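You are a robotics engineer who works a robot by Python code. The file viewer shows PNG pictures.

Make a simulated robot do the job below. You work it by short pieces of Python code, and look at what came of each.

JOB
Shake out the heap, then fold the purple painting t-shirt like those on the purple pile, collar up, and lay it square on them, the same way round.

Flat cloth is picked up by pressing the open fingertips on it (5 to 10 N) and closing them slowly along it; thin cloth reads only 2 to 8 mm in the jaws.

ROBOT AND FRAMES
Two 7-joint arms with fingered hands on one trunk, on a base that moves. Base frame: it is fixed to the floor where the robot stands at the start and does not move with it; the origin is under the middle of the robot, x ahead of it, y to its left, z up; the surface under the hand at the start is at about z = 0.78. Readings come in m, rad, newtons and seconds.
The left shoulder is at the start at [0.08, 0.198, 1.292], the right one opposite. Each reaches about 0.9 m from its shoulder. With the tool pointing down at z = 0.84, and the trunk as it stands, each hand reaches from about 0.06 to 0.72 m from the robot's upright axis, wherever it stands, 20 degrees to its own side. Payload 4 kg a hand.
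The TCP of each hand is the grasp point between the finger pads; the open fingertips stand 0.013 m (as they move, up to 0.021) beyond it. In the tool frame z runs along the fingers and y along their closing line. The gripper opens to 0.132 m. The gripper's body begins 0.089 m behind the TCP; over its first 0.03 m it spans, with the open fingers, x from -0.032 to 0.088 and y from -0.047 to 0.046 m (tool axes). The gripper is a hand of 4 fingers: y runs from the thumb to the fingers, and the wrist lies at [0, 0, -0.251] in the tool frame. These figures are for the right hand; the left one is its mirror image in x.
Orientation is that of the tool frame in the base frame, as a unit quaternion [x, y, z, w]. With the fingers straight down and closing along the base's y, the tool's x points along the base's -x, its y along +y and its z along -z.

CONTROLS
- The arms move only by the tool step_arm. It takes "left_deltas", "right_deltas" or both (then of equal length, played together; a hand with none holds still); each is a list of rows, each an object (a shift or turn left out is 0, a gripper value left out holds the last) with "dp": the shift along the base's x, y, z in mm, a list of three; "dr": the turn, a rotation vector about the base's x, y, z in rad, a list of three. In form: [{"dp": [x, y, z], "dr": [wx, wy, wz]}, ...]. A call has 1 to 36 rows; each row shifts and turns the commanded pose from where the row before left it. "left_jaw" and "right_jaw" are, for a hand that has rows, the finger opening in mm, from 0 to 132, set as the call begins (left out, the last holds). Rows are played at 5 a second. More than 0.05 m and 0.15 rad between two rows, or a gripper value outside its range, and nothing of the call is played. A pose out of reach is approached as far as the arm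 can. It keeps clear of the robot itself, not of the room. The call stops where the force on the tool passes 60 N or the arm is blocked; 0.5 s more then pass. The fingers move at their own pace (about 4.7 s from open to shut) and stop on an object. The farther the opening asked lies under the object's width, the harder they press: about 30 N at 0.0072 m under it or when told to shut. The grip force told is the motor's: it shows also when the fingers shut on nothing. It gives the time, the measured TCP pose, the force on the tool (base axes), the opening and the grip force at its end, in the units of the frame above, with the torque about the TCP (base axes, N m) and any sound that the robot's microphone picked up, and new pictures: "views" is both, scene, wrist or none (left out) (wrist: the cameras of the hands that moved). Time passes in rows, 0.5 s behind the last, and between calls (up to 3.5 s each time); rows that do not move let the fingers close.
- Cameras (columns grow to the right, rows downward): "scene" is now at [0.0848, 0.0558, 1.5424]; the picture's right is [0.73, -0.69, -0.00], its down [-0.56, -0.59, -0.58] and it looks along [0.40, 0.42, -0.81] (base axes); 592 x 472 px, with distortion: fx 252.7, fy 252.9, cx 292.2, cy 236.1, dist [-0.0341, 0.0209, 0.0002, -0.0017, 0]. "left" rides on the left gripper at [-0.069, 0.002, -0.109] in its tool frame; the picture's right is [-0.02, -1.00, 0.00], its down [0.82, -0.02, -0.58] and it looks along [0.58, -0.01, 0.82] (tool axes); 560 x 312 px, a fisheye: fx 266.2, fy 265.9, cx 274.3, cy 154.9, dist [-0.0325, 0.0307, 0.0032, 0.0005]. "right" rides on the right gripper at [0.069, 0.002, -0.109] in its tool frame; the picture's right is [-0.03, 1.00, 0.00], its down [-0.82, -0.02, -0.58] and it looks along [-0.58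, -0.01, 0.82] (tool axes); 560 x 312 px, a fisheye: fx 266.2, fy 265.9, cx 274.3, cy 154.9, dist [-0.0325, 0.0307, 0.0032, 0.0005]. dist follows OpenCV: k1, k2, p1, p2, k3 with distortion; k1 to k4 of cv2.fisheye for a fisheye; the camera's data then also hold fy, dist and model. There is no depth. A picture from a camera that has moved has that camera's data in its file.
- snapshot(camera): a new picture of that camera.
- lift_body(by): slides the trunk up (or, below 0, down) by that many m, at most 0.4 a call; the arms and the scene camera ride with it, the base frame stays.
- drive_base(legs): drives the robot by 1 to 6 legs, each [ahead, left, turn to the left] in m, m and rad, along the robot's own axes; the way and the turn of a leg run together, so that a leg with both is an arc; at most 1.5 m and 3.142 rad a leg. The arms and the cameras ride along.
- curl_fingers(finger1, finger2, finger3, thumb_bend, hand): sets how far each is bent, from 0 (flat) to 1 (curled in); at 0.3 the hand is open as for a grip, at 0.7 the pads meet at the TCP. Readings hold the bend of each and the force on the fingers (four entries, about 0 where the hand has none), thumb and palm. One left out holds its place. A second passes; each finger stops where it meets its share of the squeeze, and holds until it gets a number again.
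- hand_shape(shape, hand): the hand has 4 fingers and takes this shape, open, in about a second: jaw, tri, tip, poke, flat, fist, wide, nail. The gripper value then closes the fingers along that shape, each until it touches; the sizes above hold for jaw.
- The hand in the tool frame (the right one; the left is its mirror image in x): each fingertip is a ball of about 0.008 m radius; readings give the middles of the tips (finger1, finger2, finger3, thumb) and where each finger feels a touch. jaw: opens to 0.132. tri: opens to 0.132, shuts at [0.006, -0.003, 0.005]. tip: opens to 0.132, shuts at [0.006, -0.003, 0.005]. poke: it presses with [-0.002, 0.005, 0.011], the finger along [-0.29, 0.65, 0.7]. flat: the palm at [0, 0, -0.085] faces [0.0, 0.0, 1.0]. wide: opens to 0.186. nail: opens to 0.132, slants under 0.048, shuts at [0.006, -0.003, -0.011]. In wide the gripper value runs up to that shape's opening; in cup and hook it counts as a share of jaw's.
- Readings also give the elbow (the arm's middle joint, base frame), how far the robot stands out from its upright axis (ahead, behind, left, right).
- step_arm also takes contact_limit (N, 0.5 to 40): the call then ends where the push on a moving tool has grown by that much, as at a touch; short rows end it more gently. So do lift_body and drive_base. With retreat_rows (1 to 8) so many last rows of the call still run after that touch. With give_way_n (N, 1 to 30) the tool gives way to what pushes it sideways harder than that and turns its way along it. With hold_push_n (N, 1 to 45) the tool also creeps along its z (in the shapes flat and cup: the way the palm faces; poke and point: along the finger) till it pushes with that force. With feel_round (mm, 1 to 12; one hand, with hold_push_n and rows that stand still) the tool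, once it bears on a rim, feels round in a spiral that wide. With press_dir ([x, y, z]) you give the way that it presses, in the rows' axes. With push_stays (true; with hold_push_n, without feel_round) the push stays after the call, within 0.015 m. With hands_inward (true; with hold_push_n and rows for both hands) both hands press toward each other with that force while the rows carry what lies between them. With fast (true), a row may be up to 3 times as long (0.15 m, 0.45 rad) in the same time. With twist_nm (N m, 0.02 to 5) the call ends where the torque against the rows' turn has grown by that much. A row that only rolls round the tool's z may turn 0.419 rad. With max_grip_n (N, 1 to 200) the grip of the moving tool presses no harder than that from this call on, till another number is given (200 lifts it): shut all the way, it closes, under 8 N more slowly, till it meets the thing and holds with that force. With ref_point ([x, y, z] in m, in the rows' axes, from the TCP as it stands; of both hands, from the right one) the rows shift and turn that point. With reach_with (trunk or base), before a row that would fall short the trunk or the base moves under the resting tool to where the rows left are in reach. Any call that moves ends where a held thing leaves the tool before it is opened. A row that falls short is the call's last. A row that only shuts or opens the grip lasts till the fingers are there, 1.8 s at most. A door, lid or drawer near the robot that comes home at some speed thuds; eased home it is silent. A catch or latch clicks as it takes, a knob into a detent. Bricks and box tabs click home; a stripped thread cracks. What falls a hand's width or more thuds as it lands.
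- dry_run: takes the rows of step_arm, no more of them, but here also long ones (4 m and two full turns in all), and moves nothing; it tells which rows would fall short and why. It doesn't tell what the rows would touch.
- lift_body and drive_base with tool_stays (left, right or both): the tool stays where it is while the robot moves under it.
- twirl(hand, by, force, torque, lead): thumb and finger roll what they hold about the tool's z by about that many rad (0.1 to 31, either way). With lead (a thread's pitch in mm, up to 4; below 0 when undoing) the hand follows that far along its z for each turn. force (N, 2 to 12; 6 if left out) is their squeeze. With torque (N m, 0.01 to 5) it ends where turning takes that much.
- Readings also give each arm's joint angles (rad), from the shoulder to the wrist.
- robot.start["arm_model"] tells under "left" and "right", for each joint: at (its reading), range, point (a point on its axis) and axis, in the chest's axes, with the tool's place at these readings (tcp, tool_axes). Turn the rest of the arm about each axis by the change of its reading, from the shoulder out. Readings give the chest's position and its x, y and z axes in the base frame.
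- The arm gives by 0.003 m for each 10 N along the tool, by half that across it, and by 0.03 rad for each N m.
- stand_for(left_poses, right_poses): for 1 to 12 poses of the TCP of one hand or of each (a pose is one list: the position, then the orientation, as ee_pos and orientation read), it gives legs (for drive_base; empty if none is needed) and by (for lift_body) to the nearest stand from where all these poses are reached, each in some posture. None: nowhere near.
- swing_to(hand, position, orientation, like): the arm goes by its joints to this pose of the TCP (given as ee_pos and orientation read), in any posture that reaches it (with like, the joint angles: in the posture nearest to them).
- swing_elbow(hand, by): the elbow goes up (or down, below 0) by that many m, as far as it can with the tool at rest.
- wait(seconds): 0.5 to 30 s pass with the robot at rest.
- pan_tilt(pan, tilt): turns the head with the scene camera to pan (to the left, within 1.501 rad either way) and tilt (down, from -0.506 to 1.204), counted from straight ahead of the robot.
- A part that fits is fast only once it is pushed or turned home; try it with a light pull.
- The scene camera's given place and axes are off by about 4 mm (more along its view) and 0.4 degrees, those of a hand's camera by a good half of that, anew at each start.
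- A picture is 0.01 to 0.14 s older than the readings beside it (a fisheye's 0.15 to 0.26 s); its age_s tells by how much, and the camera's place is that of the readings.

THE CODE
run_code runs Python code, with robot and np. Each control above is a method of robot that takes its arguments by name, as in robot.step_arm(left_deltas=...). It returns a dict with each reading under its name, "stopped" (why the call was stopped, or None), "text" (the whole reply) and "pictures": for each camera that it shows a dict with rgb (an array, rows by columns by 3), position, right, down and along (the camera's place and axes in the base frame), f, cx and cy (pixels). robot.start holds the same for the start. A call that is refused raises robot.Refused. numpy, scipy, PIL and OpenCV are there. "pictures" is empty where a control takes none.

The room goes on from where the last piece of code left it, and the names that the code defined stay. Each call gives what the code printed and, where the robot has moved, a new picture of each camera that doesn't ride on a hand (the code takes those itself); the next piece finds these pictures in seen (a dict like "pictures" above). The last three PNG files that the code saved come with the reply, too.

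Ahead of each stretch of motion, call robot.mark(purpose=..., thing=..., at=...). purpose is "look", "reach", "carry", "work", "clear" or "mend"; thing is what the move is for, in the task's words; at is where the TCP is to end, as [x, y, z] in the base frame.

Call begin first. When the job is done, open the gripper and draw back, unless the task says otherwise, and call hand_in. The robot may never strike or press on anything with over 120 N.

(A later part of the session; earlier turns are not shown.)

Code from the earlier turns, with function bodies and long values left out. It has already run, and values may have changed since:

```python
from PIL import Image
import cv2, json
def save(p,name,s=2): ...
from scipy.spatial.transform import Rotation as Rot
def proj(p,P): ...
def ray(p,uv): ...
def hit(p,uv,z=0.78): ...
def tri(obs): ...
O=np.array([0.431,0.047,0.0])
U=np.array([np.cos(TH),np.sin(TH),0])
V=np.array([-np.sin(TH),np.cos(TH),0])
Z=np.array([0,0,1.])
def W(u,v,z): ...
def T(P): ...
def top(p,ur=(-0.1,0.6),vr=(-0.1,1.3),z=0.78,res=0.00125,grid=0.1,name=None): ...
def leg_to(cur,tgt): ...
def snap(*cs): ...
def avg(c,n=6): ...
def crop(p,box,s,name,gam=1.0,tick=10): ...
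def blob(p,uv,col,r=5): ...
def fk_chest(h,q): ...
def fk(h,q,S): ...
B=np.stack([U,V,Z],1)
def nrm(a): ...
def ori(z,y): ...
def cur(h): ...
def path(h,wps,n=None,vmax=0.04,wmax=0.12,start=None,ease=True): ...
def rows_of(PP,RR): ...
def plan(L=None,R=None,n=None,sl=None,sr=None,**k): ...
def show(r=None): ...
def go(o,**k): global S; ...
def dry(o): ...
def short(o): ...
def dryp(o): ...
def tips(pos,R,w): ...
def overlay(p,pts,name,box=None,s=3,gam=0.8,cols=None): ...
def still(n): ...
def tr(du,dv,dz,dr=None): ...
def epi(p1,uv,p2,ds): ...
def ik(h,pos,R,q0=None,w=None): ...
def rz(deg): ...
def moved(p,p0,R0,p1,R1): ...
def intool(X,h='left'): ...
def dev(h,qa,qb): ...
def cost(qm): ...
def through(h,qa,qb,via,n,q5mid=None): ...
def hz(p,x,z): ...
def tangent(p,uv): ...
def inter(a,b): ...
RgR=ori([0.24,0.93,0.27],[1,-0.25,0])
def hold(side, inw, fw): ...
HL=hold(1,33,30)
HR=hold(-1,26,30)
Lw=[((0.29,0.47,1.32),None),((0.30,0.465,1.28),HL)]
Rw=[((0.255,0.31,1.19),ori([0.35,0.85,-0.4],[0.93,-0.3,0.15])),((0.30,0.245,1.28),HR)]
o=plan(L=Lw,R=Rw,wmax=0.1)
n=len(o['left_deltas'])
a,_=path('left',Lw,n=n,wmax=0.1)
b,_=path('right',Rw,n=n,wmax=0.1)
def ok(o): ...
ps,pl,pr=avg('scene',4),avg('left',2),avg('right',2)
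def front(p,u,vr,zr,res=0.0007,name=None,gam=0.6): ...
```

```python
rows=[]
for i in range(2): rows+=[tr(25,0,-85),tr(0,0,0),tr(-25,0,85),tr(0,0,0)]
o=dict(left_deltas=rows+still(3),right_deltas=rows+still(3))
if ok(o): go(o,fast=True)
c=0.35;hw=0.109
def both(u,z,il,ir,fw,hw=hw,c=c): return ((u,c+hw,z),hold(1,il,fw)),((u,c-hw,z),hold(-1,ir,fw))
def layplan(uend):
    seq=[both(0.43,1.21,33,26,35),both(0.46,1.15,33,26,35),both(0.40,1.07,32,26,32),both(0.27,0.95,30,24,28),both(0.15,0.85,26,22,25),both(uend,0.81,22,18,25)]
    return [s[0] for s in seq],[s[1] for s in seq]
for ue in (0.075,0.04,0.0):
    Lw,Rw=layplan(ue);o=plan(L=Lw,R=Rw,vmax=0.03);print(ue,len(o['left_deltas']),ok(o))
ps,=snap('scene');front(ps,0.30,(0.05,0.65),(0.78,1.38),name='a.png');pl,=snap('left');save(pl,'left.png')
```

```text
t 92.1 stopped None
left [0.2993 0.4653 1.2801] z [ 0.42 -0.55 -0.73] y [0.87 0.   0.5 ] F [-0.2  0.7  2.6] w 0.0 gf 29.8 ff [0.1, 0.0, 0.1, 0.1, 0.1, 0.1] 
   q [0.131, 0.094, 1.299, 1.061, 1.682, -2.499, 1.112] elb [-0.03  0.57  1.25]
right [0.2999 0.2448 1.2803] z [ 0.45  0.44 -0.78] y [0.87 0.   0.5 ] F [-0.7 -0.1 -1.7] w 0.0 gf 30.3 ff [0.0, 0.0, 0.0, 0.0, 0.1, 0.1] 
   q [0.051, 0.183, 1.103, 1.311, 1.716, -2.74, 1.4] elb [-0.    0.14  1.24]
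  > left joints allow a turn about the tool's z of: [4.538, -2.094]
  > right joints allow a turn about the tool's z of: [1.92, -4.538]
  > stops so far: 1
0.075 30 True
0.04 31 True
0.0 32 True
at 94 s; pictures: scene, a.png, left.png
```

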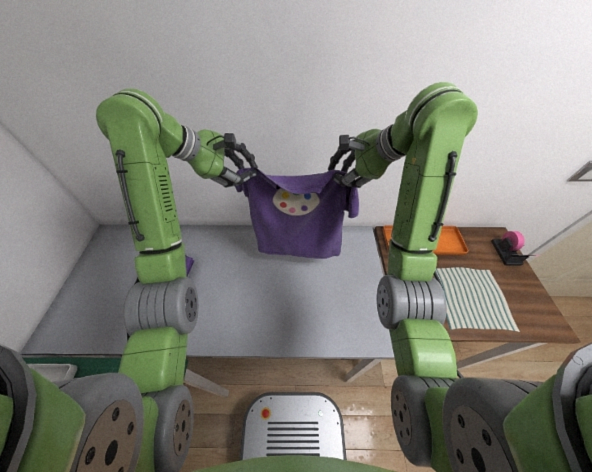

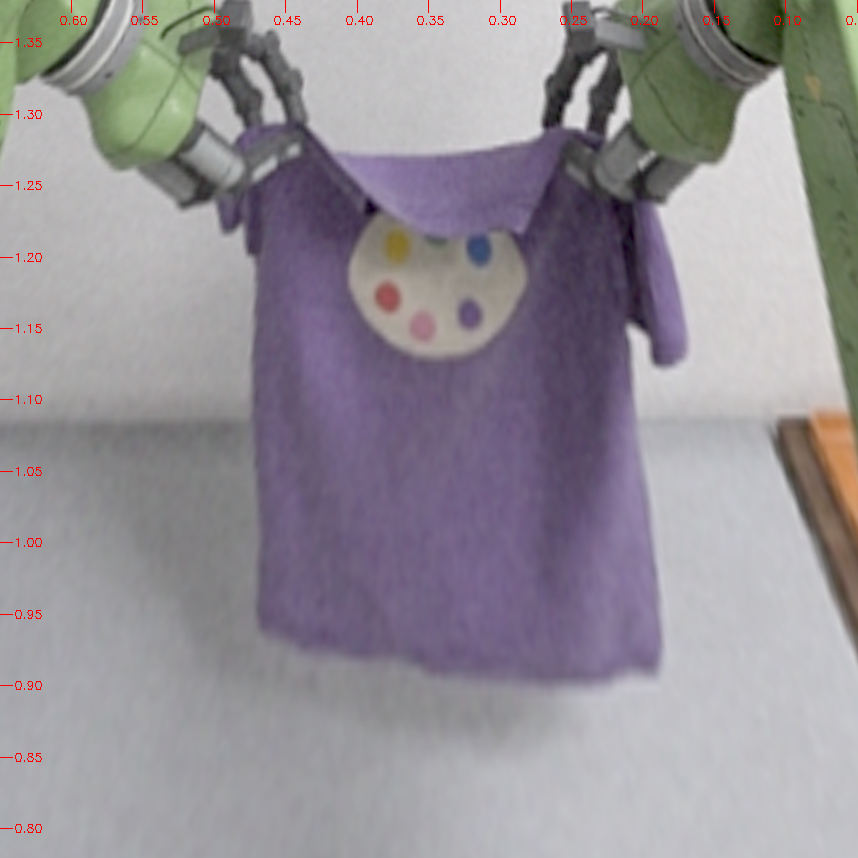

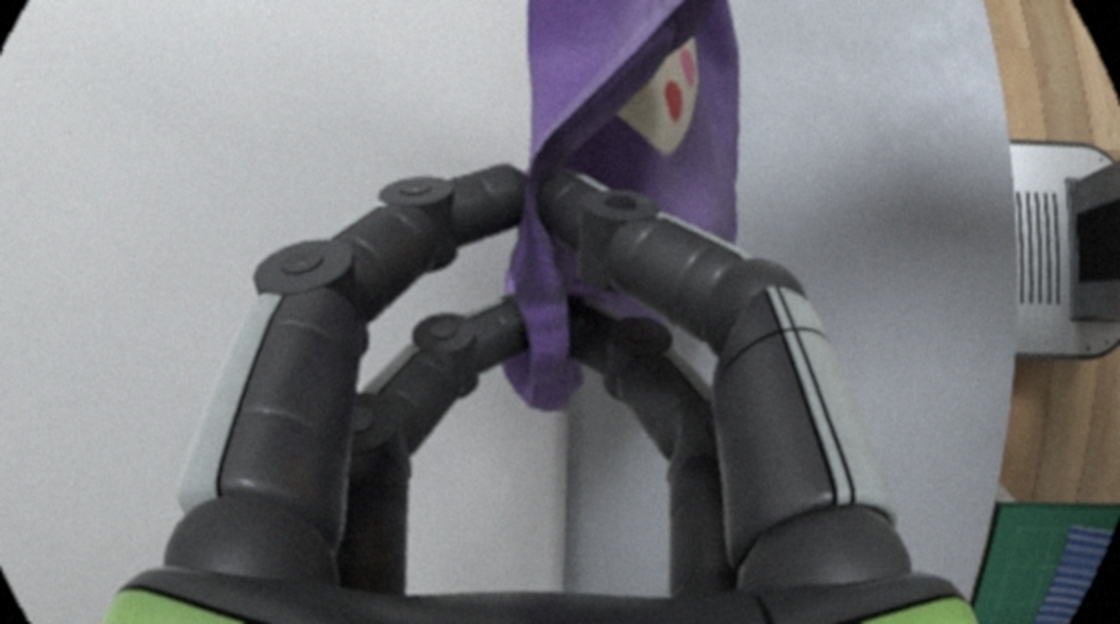

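```python
seq=[both(0.42,1.225,33,26,35),both(0.465,1.165,33,26,35),both(0.41,1.09,32,26,32),both(0.27,0.965,30,24,26),both(0.115,0.865,24,20,15)]
Lw,Rw=[s[0] for s in seq],[s[1] for s in seq]
o=plan(L=Lw,R=Rw,vmax=0.024);print(len(o['left_deltas']))
if ok(o):
    robot.mark(purpose='work',thing='t-shirt: lay it flat, face down',at=list(W(0.075,c-hw,0.807)))
    go(o)
    ps,pl,pr=avg('scene',3),avg('left',2),avg('right',2)
    save(pl,'left.png');save(pr,'right.png');crop(ps,(190,220,400,380),5,'a.png',0.6,20)
```

```text
34
t 101.5 stopped None
left [0.1152 0.4581 0.8653] z [ 0.24 -0.41 -0.88] y [0.97 0.   0.26] F [1.2 0.7 0.6] w 0.0 gf 29.7 ff [0.1, 0.0, 0.1, 0.0, 0.1, 0.1] 
   q [0.045, -0.56, 0.642, 1.56, 0.958, -1.705, 0.387] elb [-0.25  0.54  1.1 ]
right [0.1149 0.2409 0.8645] z [ 0.24  0.34 -0.91] y [0.97 0.   0.26] F [ 0.5  0.1 -0.7] w 0.0 gf 29.8 ff [0.1, 0.0, 0.0, 0.0, 0.0, 0.0] 
   q [-0.007, -0.454, 0.389, 1.77, 0.88, -1.731, 0.506] elb [-0.26  0.15  1.09]
  > left joints allow a turn about the tool's z of: [3.491, -2.793]
  > right joints allow a turn about the tool's z of: [2.443, -3.491]
  > stops so far: 1
at 102 s; pictures: scene, left.png, right.png, a.png
```

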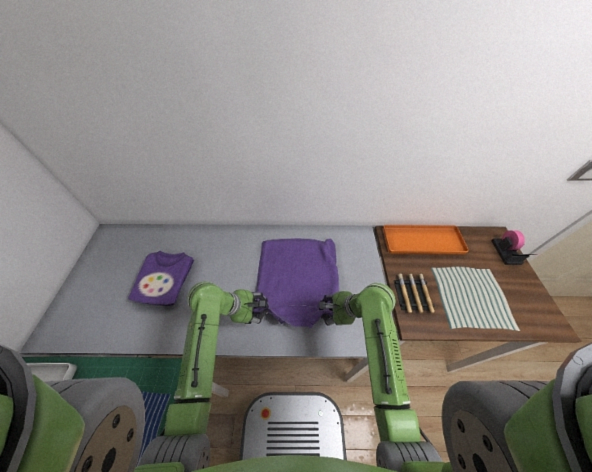

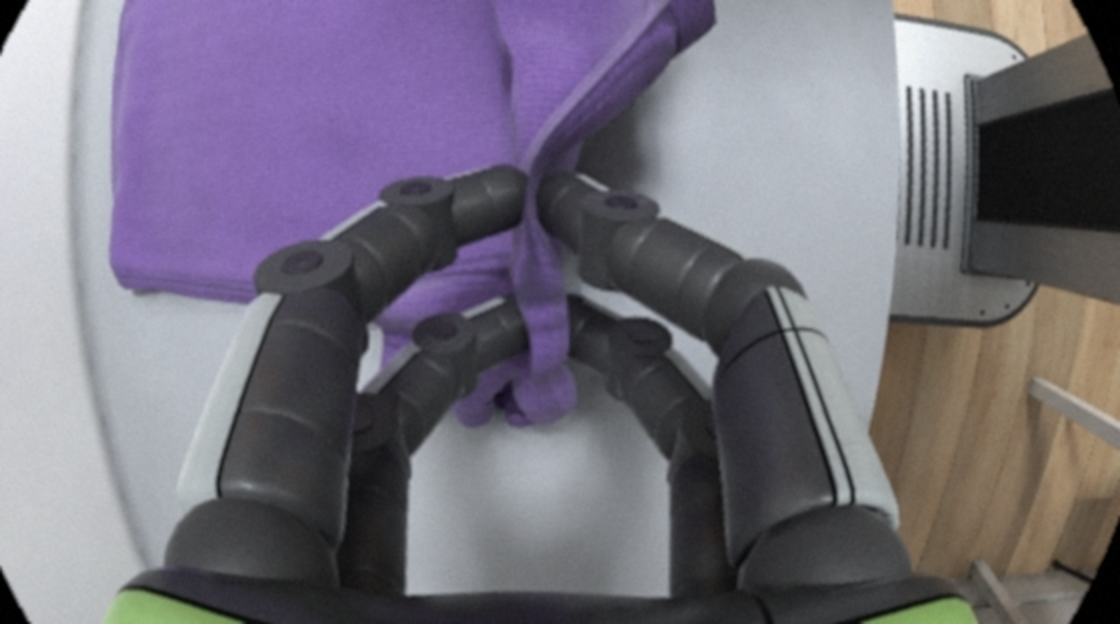

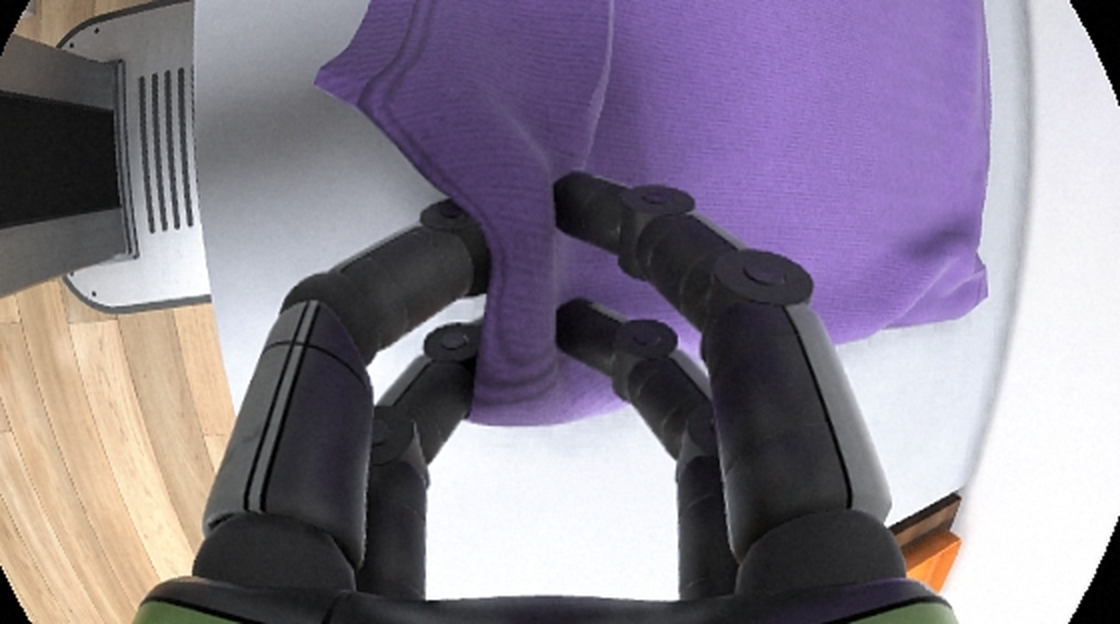

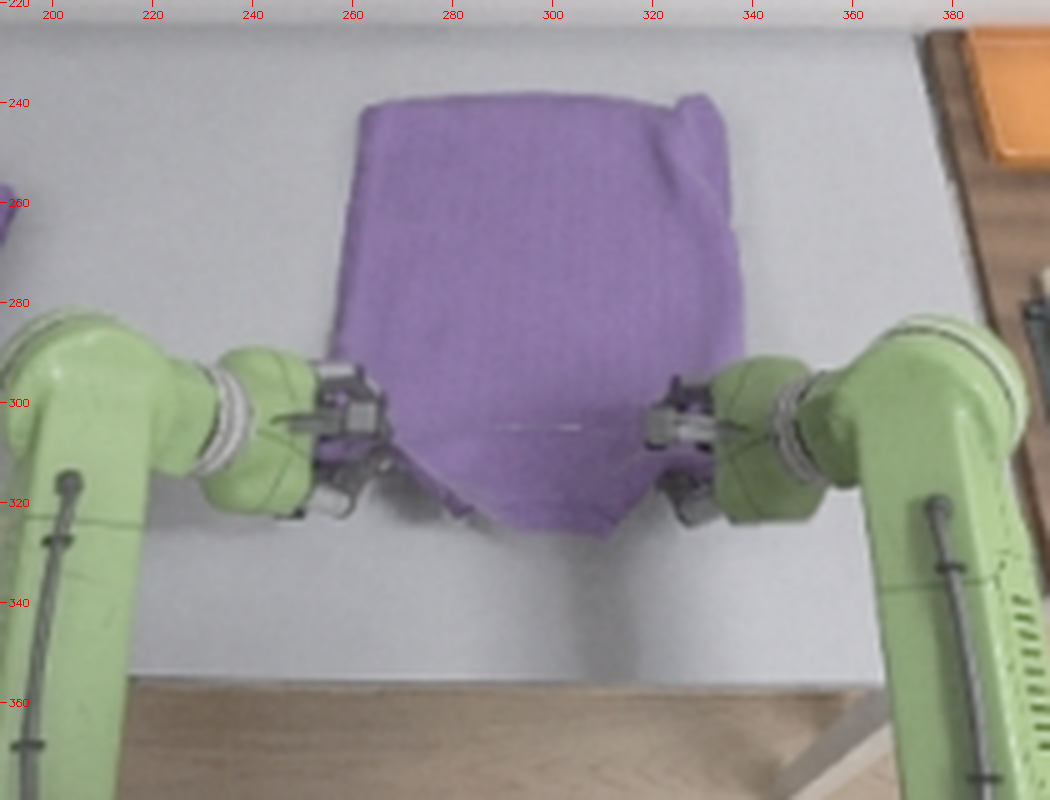

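```python
ps,pl,pr=avg('scene',8),avg('left',4),avg('right',4)
def g_(im,gam=0.7): return ((im/255.)**gam*255).astype(np.uint8)
k=dict(ur=(0.0,0.55),vr=(0.12,0.58),z=0.785,res=0.001,grid=0.05)
Image.fromarray(g_(np.hstack([top(ps,**k),top(pl,**k),top(pr,**k)]))).save('a.png')
crop(pr,(420,0,520,190),6,'b.png',0.9,20)
```

```text
at 102 s; pictures: a.png, b.png
```

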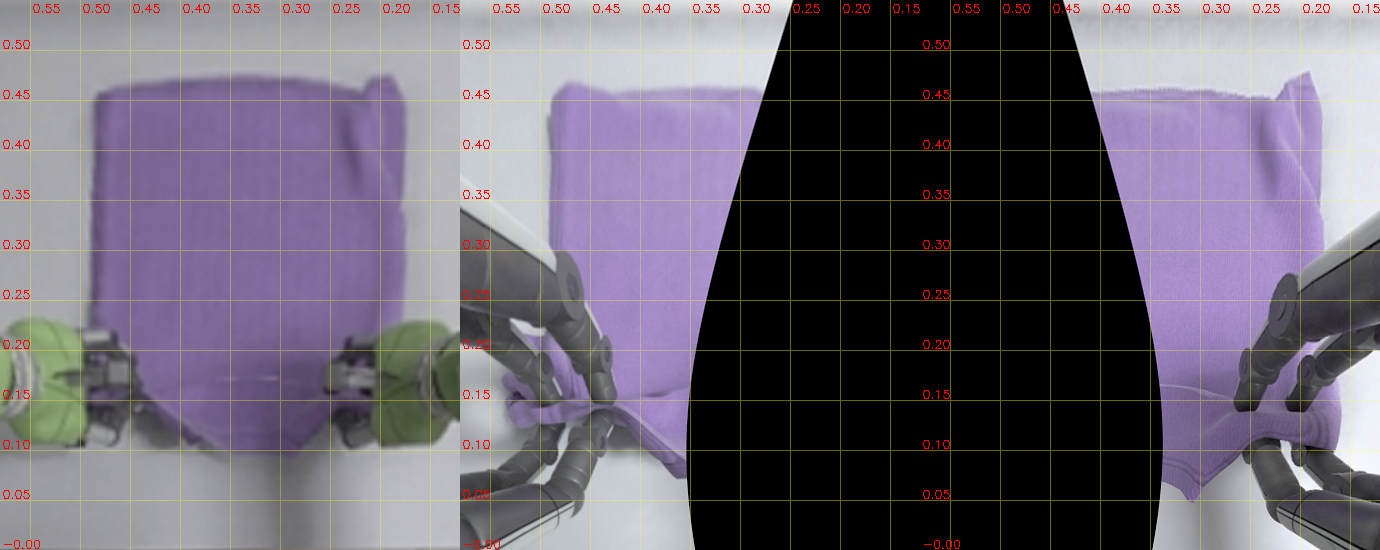

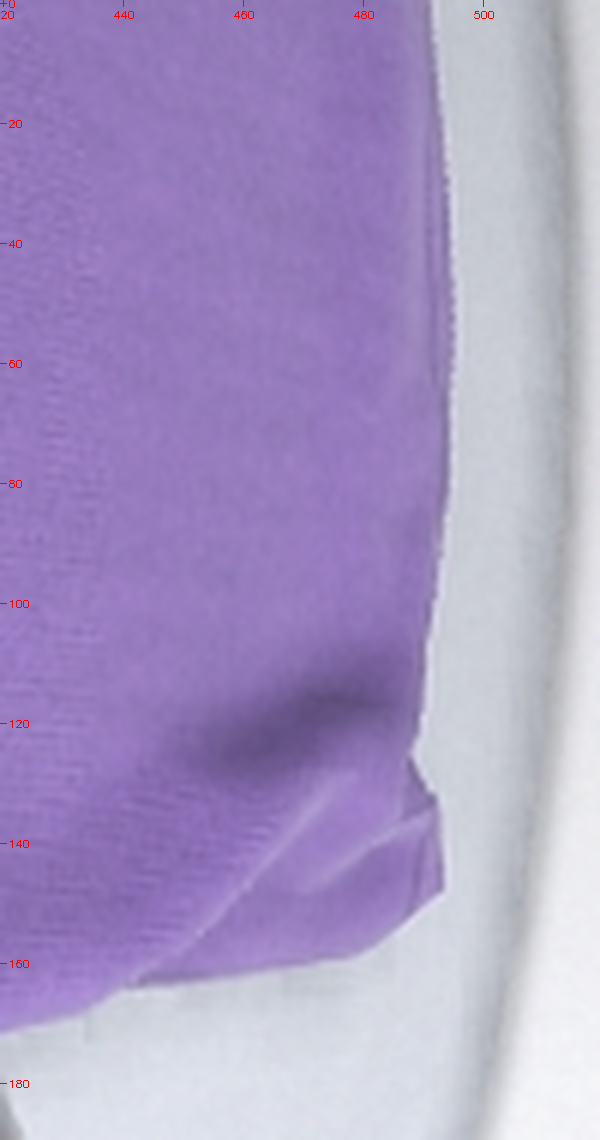

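```python
seq=[both(0.085,0.828,22,18,15),both(0.068,0.807,18,16,18)]
o=plan(L=[s[0] for s in seq],R=[s[1] for s in seq],vmax=0.018)
if ok(o):
    go(o)
    pl,pr=snap('left','right');Image.fromarray(np.vstack([pl['rgb'],pr['rgb']])).resize((840,936)).save('a.png')
```

```text
t 103.8 stopped None
left [0.0678 0.4596 0.807 ] z [ 0.29 -0.31 -0.91] y [ 0.95 -0.01  0.31] F [-0.5 -1.7  2.3] w 0.0 gf 29.7 ff [0.1, 0.0, 0.0, 0.0, 0.1, 0.0] 
   q [-0.049, -0.661, 0.511, 1.609, 0.717, -1.368, 0.278] elb [-0.3   0.55  1.1 ]
right [0.0684 0.2406 0.8072] z [ 0.29  0.27 -0.92] y [ 0.95 -0.    0.31] F [ 0.4 -0.1  0. ] w 0.0 gf 30.1 ff [0.0, 0.1, 0.1, 0.0, 0.2, 0.0] 
   q [-0.099, -0.553, 0.271, 1.784, 0.658, -1.389, 0.403] elb [-0.31  0.14  1.09]
  > left joints allow a turn about the tool's z of: [3.316, -2.793]
  > right joints allow a turn about the tool's z of: [2.618, -3.316]
  > stops so far: 1
at 104 s; pictures: scene, a.png
```

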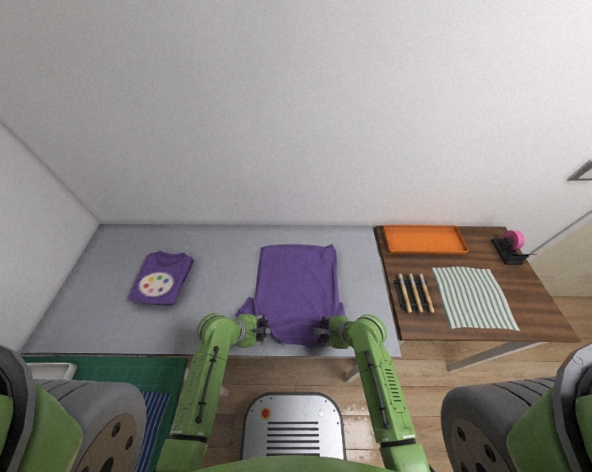

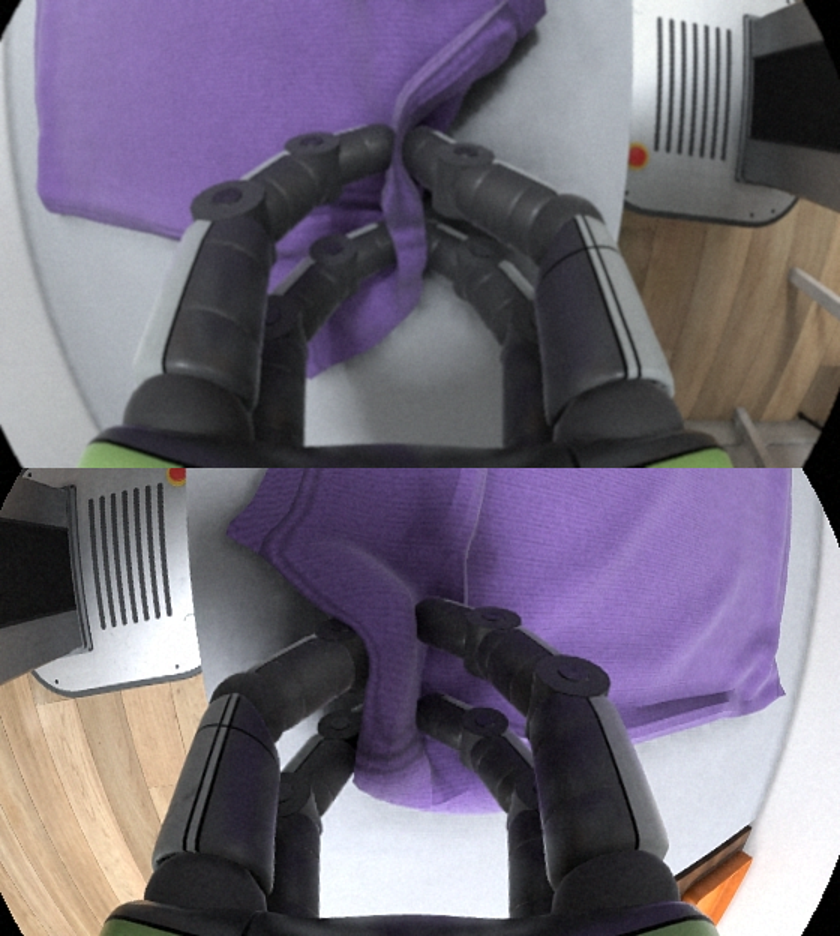

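```python
def sideori(side,tilt,yaw=0,fw=0):
    # closing line along v; tilt>0: fingers point inward; yaw>0: outer side turned toward the hem; fw>0: fingers point ahead
    R=ori([0,0,-1],[0,-side,0])
    return Rot.from_rotvec(-V*np.radians(fw))*Rot.from_rotvec(Z*np.radians(-side*yaw))*Rot.from_rotvec(U*np.radians(-side*tilt))*R
print((B.T@sideori(1,20,0,10).as_matrix()).round(2))
Lw=[((0.048,c+hw+0.008,0.826),hold(1,18,20)),((0.055,c+hw+0.03,0.875),hold(1,15,12)),((0.16,c+0.25,0.96),sideori(1,10,0,0))]
Rw=[((0.048,c-hw-0.008,0.826),hold(-1,16,20)),((0.055,c-hw-0.03,0.875),hold(-1,15,12)),((0.16,c-0.25,0.96),sideori(-1,10,0,0))]
o=plan(L=Lw,R=Rw,vmax=0.022,wmax=0.12);print(len(o['left_deltas']))
if ok(o):
    robot.mark(purpose='clear',thing='shoulders of the t-shirt',at=list(W(0.16,c-0.25,0.96)))
    S=robot.step_arm(left_deltas=still(4),right_deltas=still(4),left_jaw=26,right_jaw=26)
    go(o)
    ps,pl,pr=avg('scene',6),avg('left',3),avg('right',3);P9=dict(scene=ps,left=pl,right=pr)
    k=dict(ur=(-0.02,0.52),vr=(0.05,0.65),z=0.785,res=0.0007,grid=0.05)
    Image.fromarray(g_(top(ps,**k))).save('a.png');save(pl,'left.png');save(pr,'right.png')
```

```text
[[ 0.98 -0.06  0.16]
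 [ 0.   -0.94 -0.34]
 [ 0.17  0.34 -0.93]]
21
t 111.0 stopped None
left [0.1611 0.6001 0.959 ] z [-0.   -0.18 -0.98] y [ 0.01 -0.98  0.18] F [-1.5 -0.9  0.4] w 0.0247 gf 0.1 ff [0.0, 0.0, 0.0, 0.1, 0.0, 0.1] 
   q [0.251, -0.195, 0.766, 1.384, 1.3, -2.653, -0.648] elb [-0.13  0.57  1.13]
right [0.1612 0.1003 0.959 ] z [-0.    0.18 -0.98] y [0.   0.98 0.18] F [-0.5  1.  -0.2] w 0.0272 gf 0.0 ff [0.0, 0.0, 0.0, 0.1, 0.0, 0.0] 
   q [0.265, -0.154, 0.635, 1.511, 1.393, -2.754, -0.538] elb [-0.12  0.13  1.12]
  > left joints allow a turn about the tool's z of: [2.443, -4.014]
  > right joints allow a turn about the tool's z of: [4.014, -2.443]
  > stops so far: 1
at 111 s; pictures: scene, a.png, left.png, right.png
```

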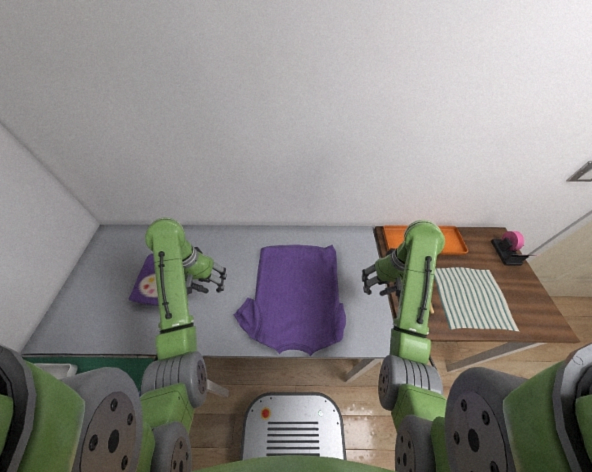

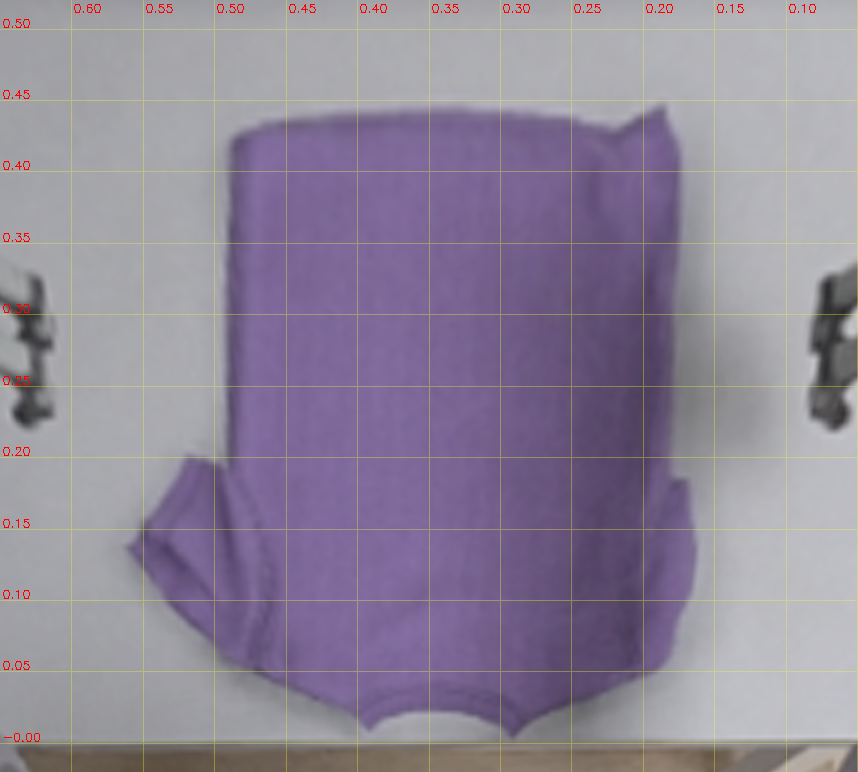

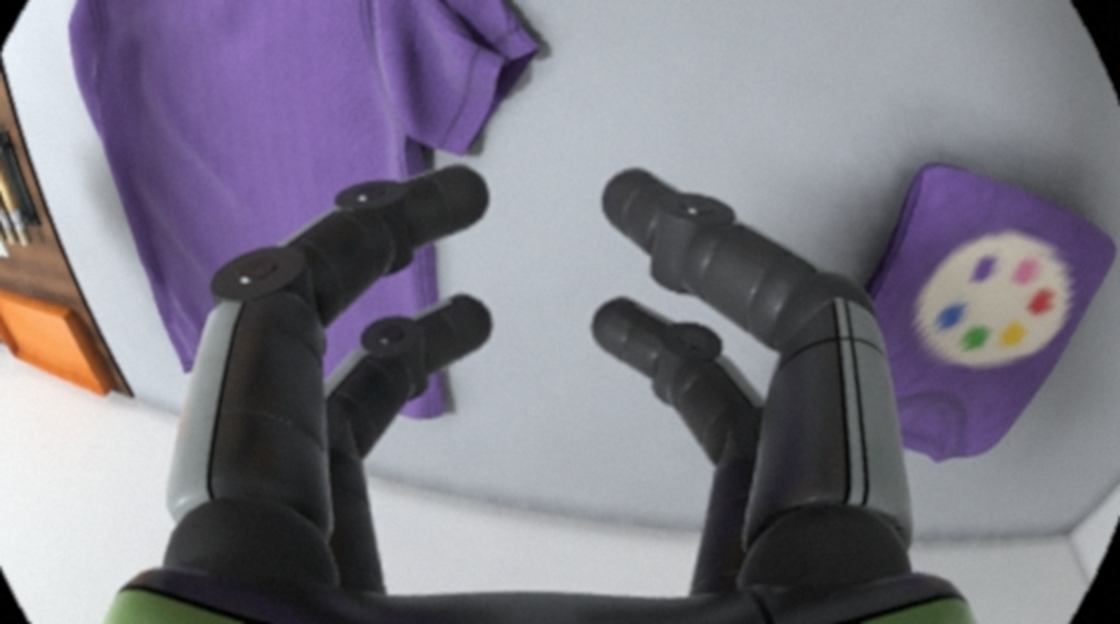

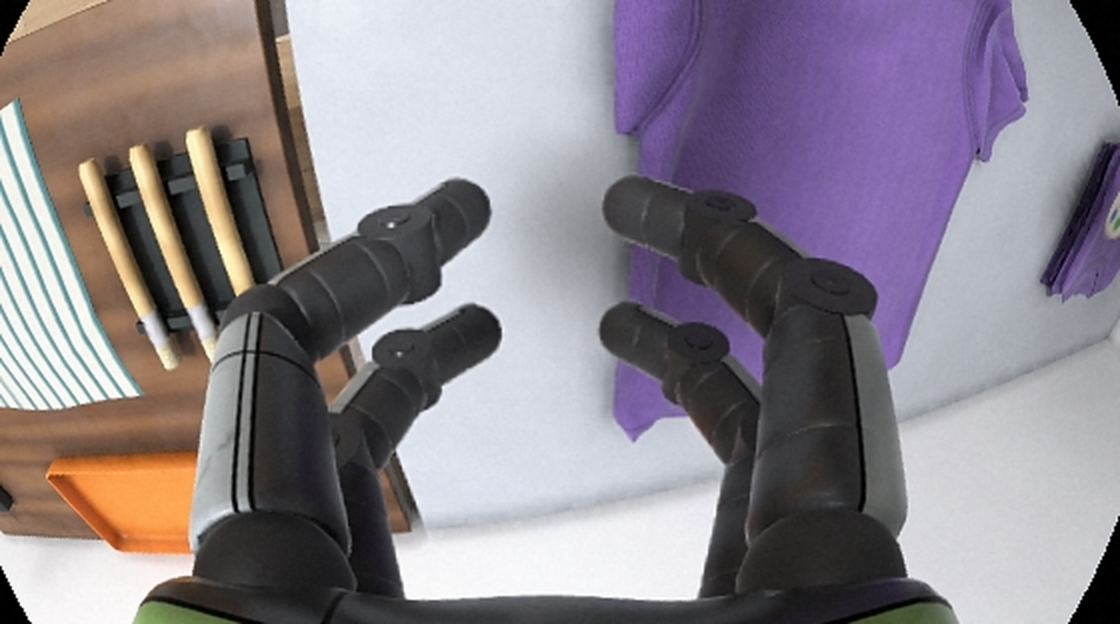

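```python
k=dict(ur=(0.0,0.25),vr=(0.38,0.6),z=0.788,res=0.0005,grid=0.05)
k2=dict(ur=(0.0,0.25),vr=(0.1,0.32),z=0.788,res=0.0005,grid=0.05)
Image.fromarray(g_(np.vstack([np.hstack([top(P9['scene'],**k),top(P9['left'],**k)]),np.hstack([top(P9['scene'],**k2),top(P9['right'],**k2)])]))).save('a.png')
crop(P9['scene'],(225,235,355,362),8,'b.png',0.6)
for n,o in dict(cufftop=[(P9['left'],(268,21)),(P9['scene'],(234.5,314)),(P9['right'],(514,49))],cuffbot=[(P9['left'],(233,76)),(P9['scene'],(248,298.5)),(P9['right'],(494,80))],
   rsleeve=[(P9['right'],(311,67)),(P9['scene'],(342.5,303))],hemR=[(P9['right'],(317,221)),(P9['scene'],(332,245)),(P9['left'],(95,186))],hemL=[(P9['left'],(217,208)),(P9['scene'],(261,248)),(P9['right'],(447,184))]).items():
    X,e=tri(o);print(n,T(X).round(3),e)
```

```text
cufftop [0.128 0.558 0.793] [array([-4.3,  5.5]), array([-1.4,  1.7]), array([-0.2, -0.1])]
cuffbot [0.191 0.519 0.79 ] [array([-3.4,  2.6]), array([-1.4,  0.8]), array([-1.1, -0.1])]
rsleeve [0.176 0.17  0.799] [array([0.4, 1.5]), array([0.1, 0.5])]
hemR [0.431 0.191 0.797] [array([-1.7,  0. ]), array([-0.8,  0.7]), array([-0.6,  1.5])]
hemL [0.415 0.484 0.793] [array([0.5, 2.6]), array([0.4, 0.5]), array([-0.1, -1. ])]
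at 111 s; pictures: a.png, b.png
```

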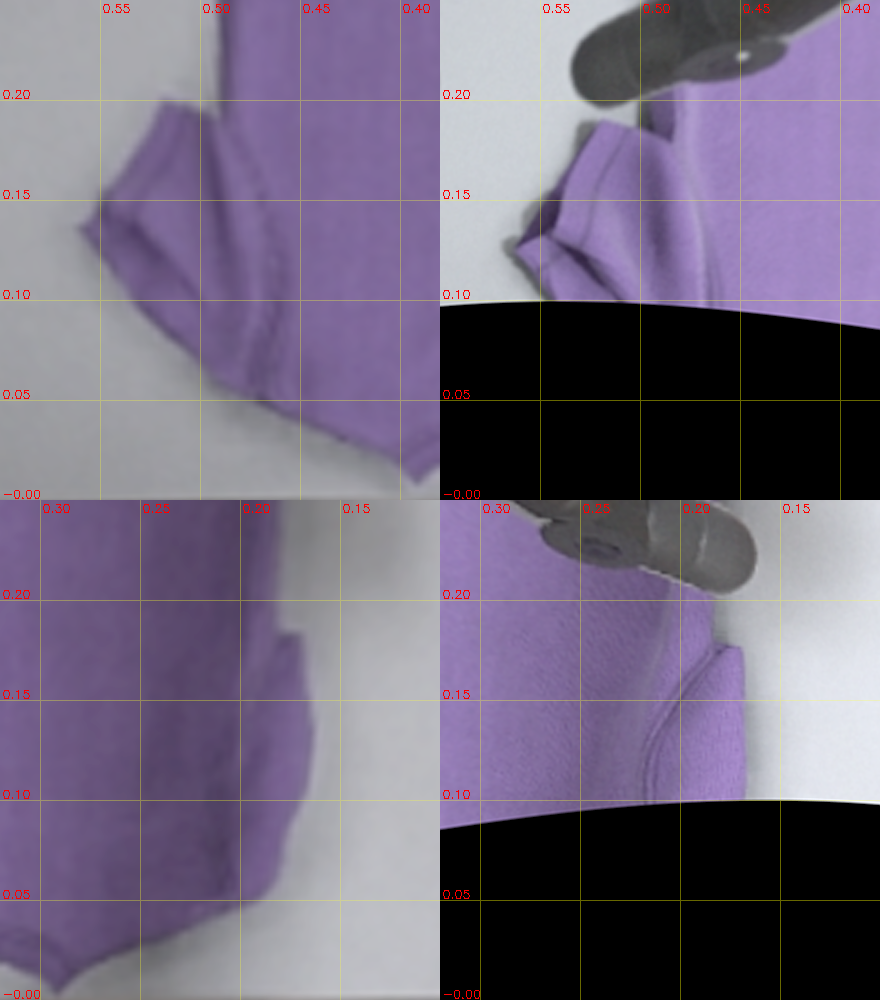

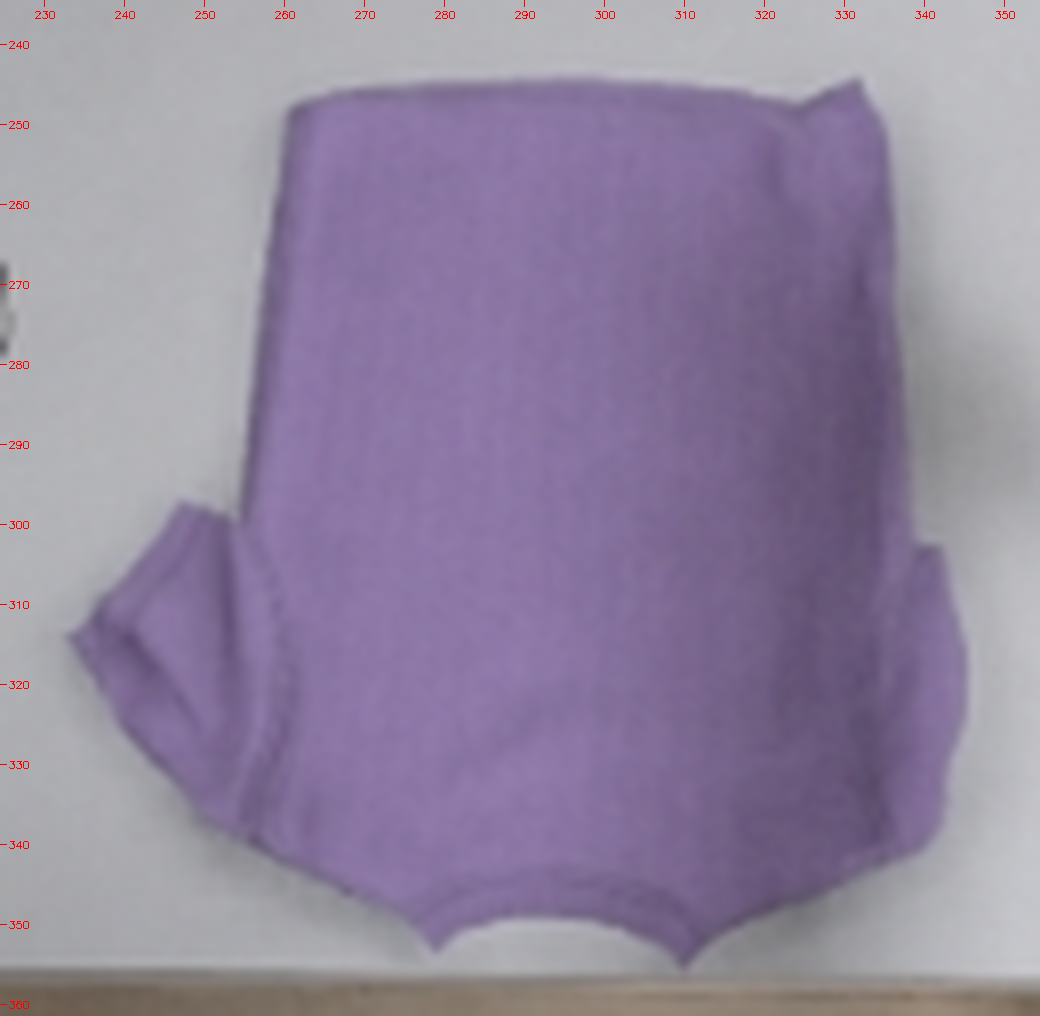

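```python
RvL=sideori(1,0);RvR=sideori(-1,0)
gp=np.array([0.133,0.535,0.801])
robot.mark(purpose='reach',thing='left sleeve of the t-shirt',at=list(W(*gp)))
o=plan(L=[(gp+[0,0.004,0.04],RvL),(gp,RvL)],vmax=0.025)
if ok(o):
    go(o,left_jaw=36)
    pl,=snap('left');save(pl,'a.png',1.5)
    go(dict(left_deltas=still(4)),hold_push_n=6)
    pl,=snap('left');save(pl,'b.png',1.5)
```

```text
t 113.9 stopped None
left [0.1327 0.5354 0.8011] z [-0.  0. -1.] y [-0. -1. -0.] F [ 0.7 -1.   1.8] w 0.0344 gf 0.1 ff [0.0, 0.0, 0.0, 0.0, 0.0, 0.1] 
   q [-0.04, -0.152, 0.319, 1.41, 0.618, -1.92, -0.927] elb [-0.17  0.54  1.09]
right [0.1602 0.1001 0.9592] z [-0.    0.18 -0.98] y [0.   0.98 0.18] F [-0.2  0.8 -0.3] w 0.0272 gf 0.0 ff [0.1, 0.0, 0.1, 0.0, 0.0, 0.0] 
   q [0.265, -0.157, 0.639, 1.511, 1.395, -2.756, -0.536] elb [-0.13  0.13  1.12]
  > left joints allow a turn about the tool's z of: [2.094, -4.014]
  > stops so far: 1
t 115.2 stopped None
left [0.1323 0.5357 0.7974] z [-0.  0. -1.] y [-0. -1. -0.] F [ 0.1 -1.8  1.2] w 0.0344 gf 0.1 ff [0.0, 0.0, 0.1, 0.1, 0.0, 0.0] 
   q [-0.04, -0.148, 0.311, 1.403, 0.609, -1.904, -0.935] elb [-0.17  0.54  1.09]
right [0.1602 0.1001 0.9592] z [-0.    0.18 -0.98] y [0.   0.98 0.18] F [-0.2  0.8 -0.3] w 0.0272 gf 0.0 ff [0.0, 0.0, 0.0, 0.0, 0.1, 0.0] 
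   q [0.265, -0.157, 0.639, 1.511, 1.395, -2.756, -0.536] elb [-0.13  0.13  1.12]
  > left joints allow a turn about the tool's z of: [2.094, -4.014]
  > stops so far: 1
at 115 s; pictures: scene, a.png, b.png
```

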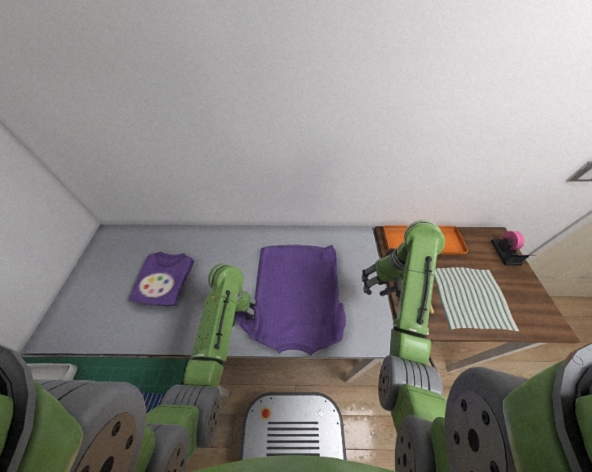

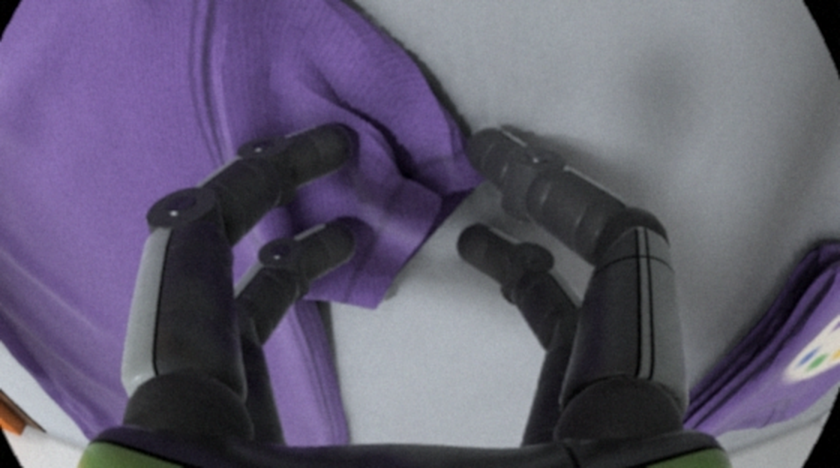

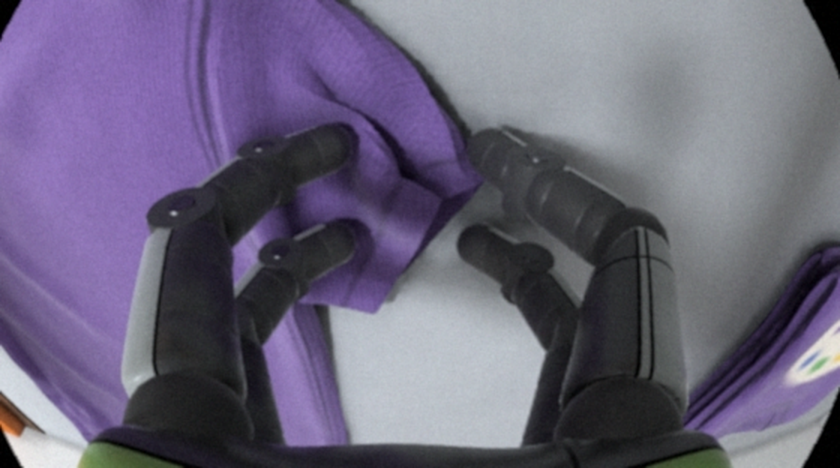

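```python
go(dict(left_deltas=[tr(0,0,-2.5),tr(0,0,-1.5)]+still(3)),hold_push_n=6)
zt0=cur('left')[0][2]
if S['left_force'][2]>3.5:
    go(dict(left_deltas=[tr(0,-1.5,0)]*7+still(2)),hold_push_n=6,left_jaw=0)
pl,=snap('left');save(pl,'a.png',2)
```

```text
t 116.5 stopped None
left [0.1326 0.5349 0.7955] z [ 0.  0. -1.] y [-0. -1.  0.] F [-2.  -0.2  6.5] w 0.0346 gf 0.1 ff [0.0, 0.0, 0.0, 0.0, 0.0, 0.0] 
   q [-0.038, -0.143, 0.307, 1.396, 0.607, -1.894, -0.944] elb [-0.17  0.54  1.09]
right [0.1598 0.1    0.9594] z [-0.    0.18 -0.98] y [0.   0.98 0.18] F [ 0.1  1.  -0.4] w 0.0272 gf 0.2 ff [0.0, 0.0, 0.0, 0.0, 0.1, 0.0] 
   q [0.265, -0.155, 0.637, 1.511, 1.395, -2.756, -0.538] elb [-0.13  0.13  1.12]
  > left joints allow a turn about the tool's z of: [1.92, -4.014]
  > stops so far: 1
t 118.8 stopped None
left [0.133  0.5249 0.7961] z [ 0.  0. -1.] y [-0. -1. -0.] F [-2.6 -0.9  5.3] w 0.0 gf 30.2 ff [0.0, 0.0, 0.0, 0.1, 0.0, 0.0] 
   q [-0.07, -0.145, 0.311, 1.395, 0.604, -1.894, -0.911] elb [-0.17  0.54  1.09]
right [0.1602 0.1    0.9593] z [-0.    0.18 -0.98] y [0.   0.98 0.18] F [-0.   1.1 -0.2] w 0.0272 gf 0.1 ff [0.0, 0.0, 0.1, 0.0, 0.1, 0.0] 
   q [0.265, -0.155, 0.639, 1.511, 1.395, -2.756, -0.536] elb [-0.13  0.13  1.12]
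  > left joints allow a turn about the tool's z of: [2.094, -4.014]
  > stops so far: 1
at 119 s; pictures: scene, a.png
```

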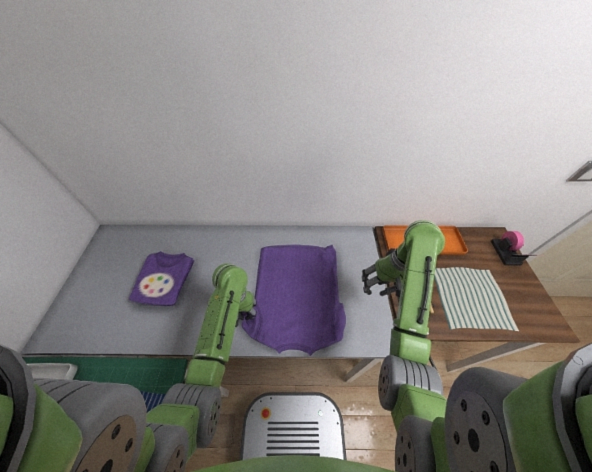

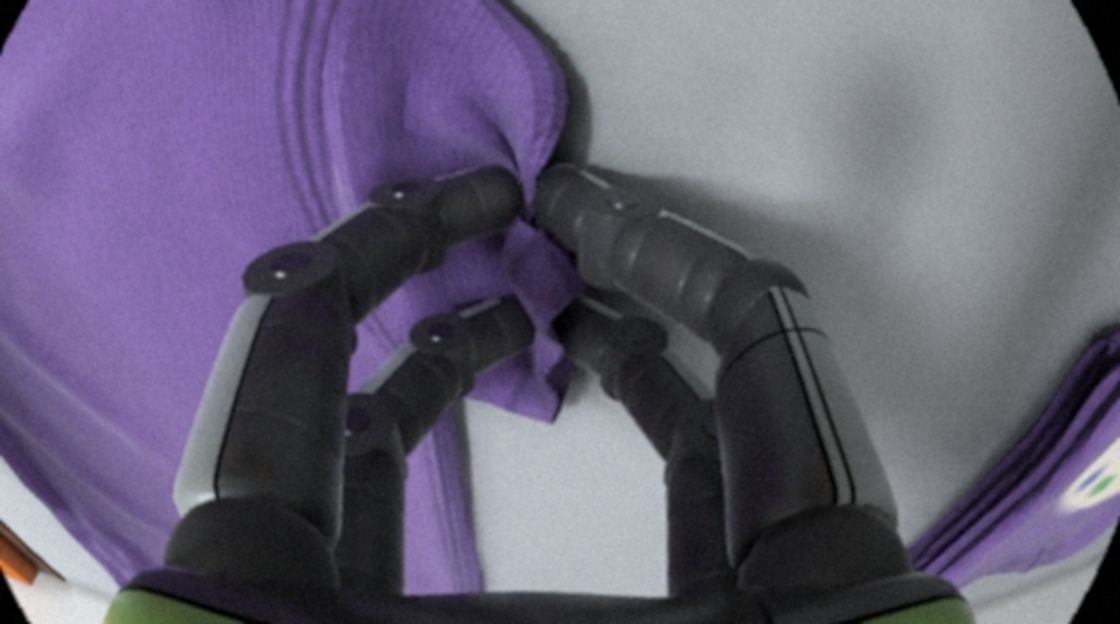

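```python
u0=0.133
Lw=[((u0,0.507,0.838),sideori(1,-3)),((u0,0.445,0.873),sideori(1,-12)),((u0,0.385,0.853),sideori(1,-22)),((u0,0.356,0.818),sideori(1,-28))]
o=plan(L=Lw,vmax=0.018)
if ok(o):
    robot.mark(purpose='work',thing='t-shirt: fold the left side in',at=list(W(u0,0.356,0.818)))
    go(o)
    ps,pl,pr=avg('scene',3),avg('left',2),avg('right',2)
    k=dict(ur=(-0.02,0.52),vr=(0.05,0.65),z=0.79,res=0.0007,grid=0.05)
    Image.fromarray(g_(top(ps,**k))).save('a.png');save(pl,'left.png');save(pr,'right.png')
```

```text
t 122.9 stopped None
left [0.1322 0.355  0.8164] z [-0.01  0.47 -0.88] y [ 0.   -0.88 -0.47] F [1.5 0.1 0.6] w 0.0 gf 30.0 ff [0.1, 0.1, 0.0, 0.1, 0.0, 0.0] 
   q [-0.742, 0.284, 0.271, 0.843, 0.386, -2.145, -0.093] elb [-0.09  0.43  1.13]
right [0.1602 0.0994 0.9591] z [-0.    0.18 -0.98] y [0.   0.98 0.18] F [ 0.3  0.8 -0.7] w 0.0272 gf 0.1 ff [0.1, 0.0, 0.0, 0.1, 0.0, 0.0] 
   q [0.265, -0.159, 0.641, 1.513, 1.395, -2.758, -0.536] elb [-0.13  0.13  1.12]
  > left joints allow a turn about the tool's z of: [2.793, -3.142]
  > stops so far: 1
at 123 s; pictures: scene, a.png, left.png, right.png
```

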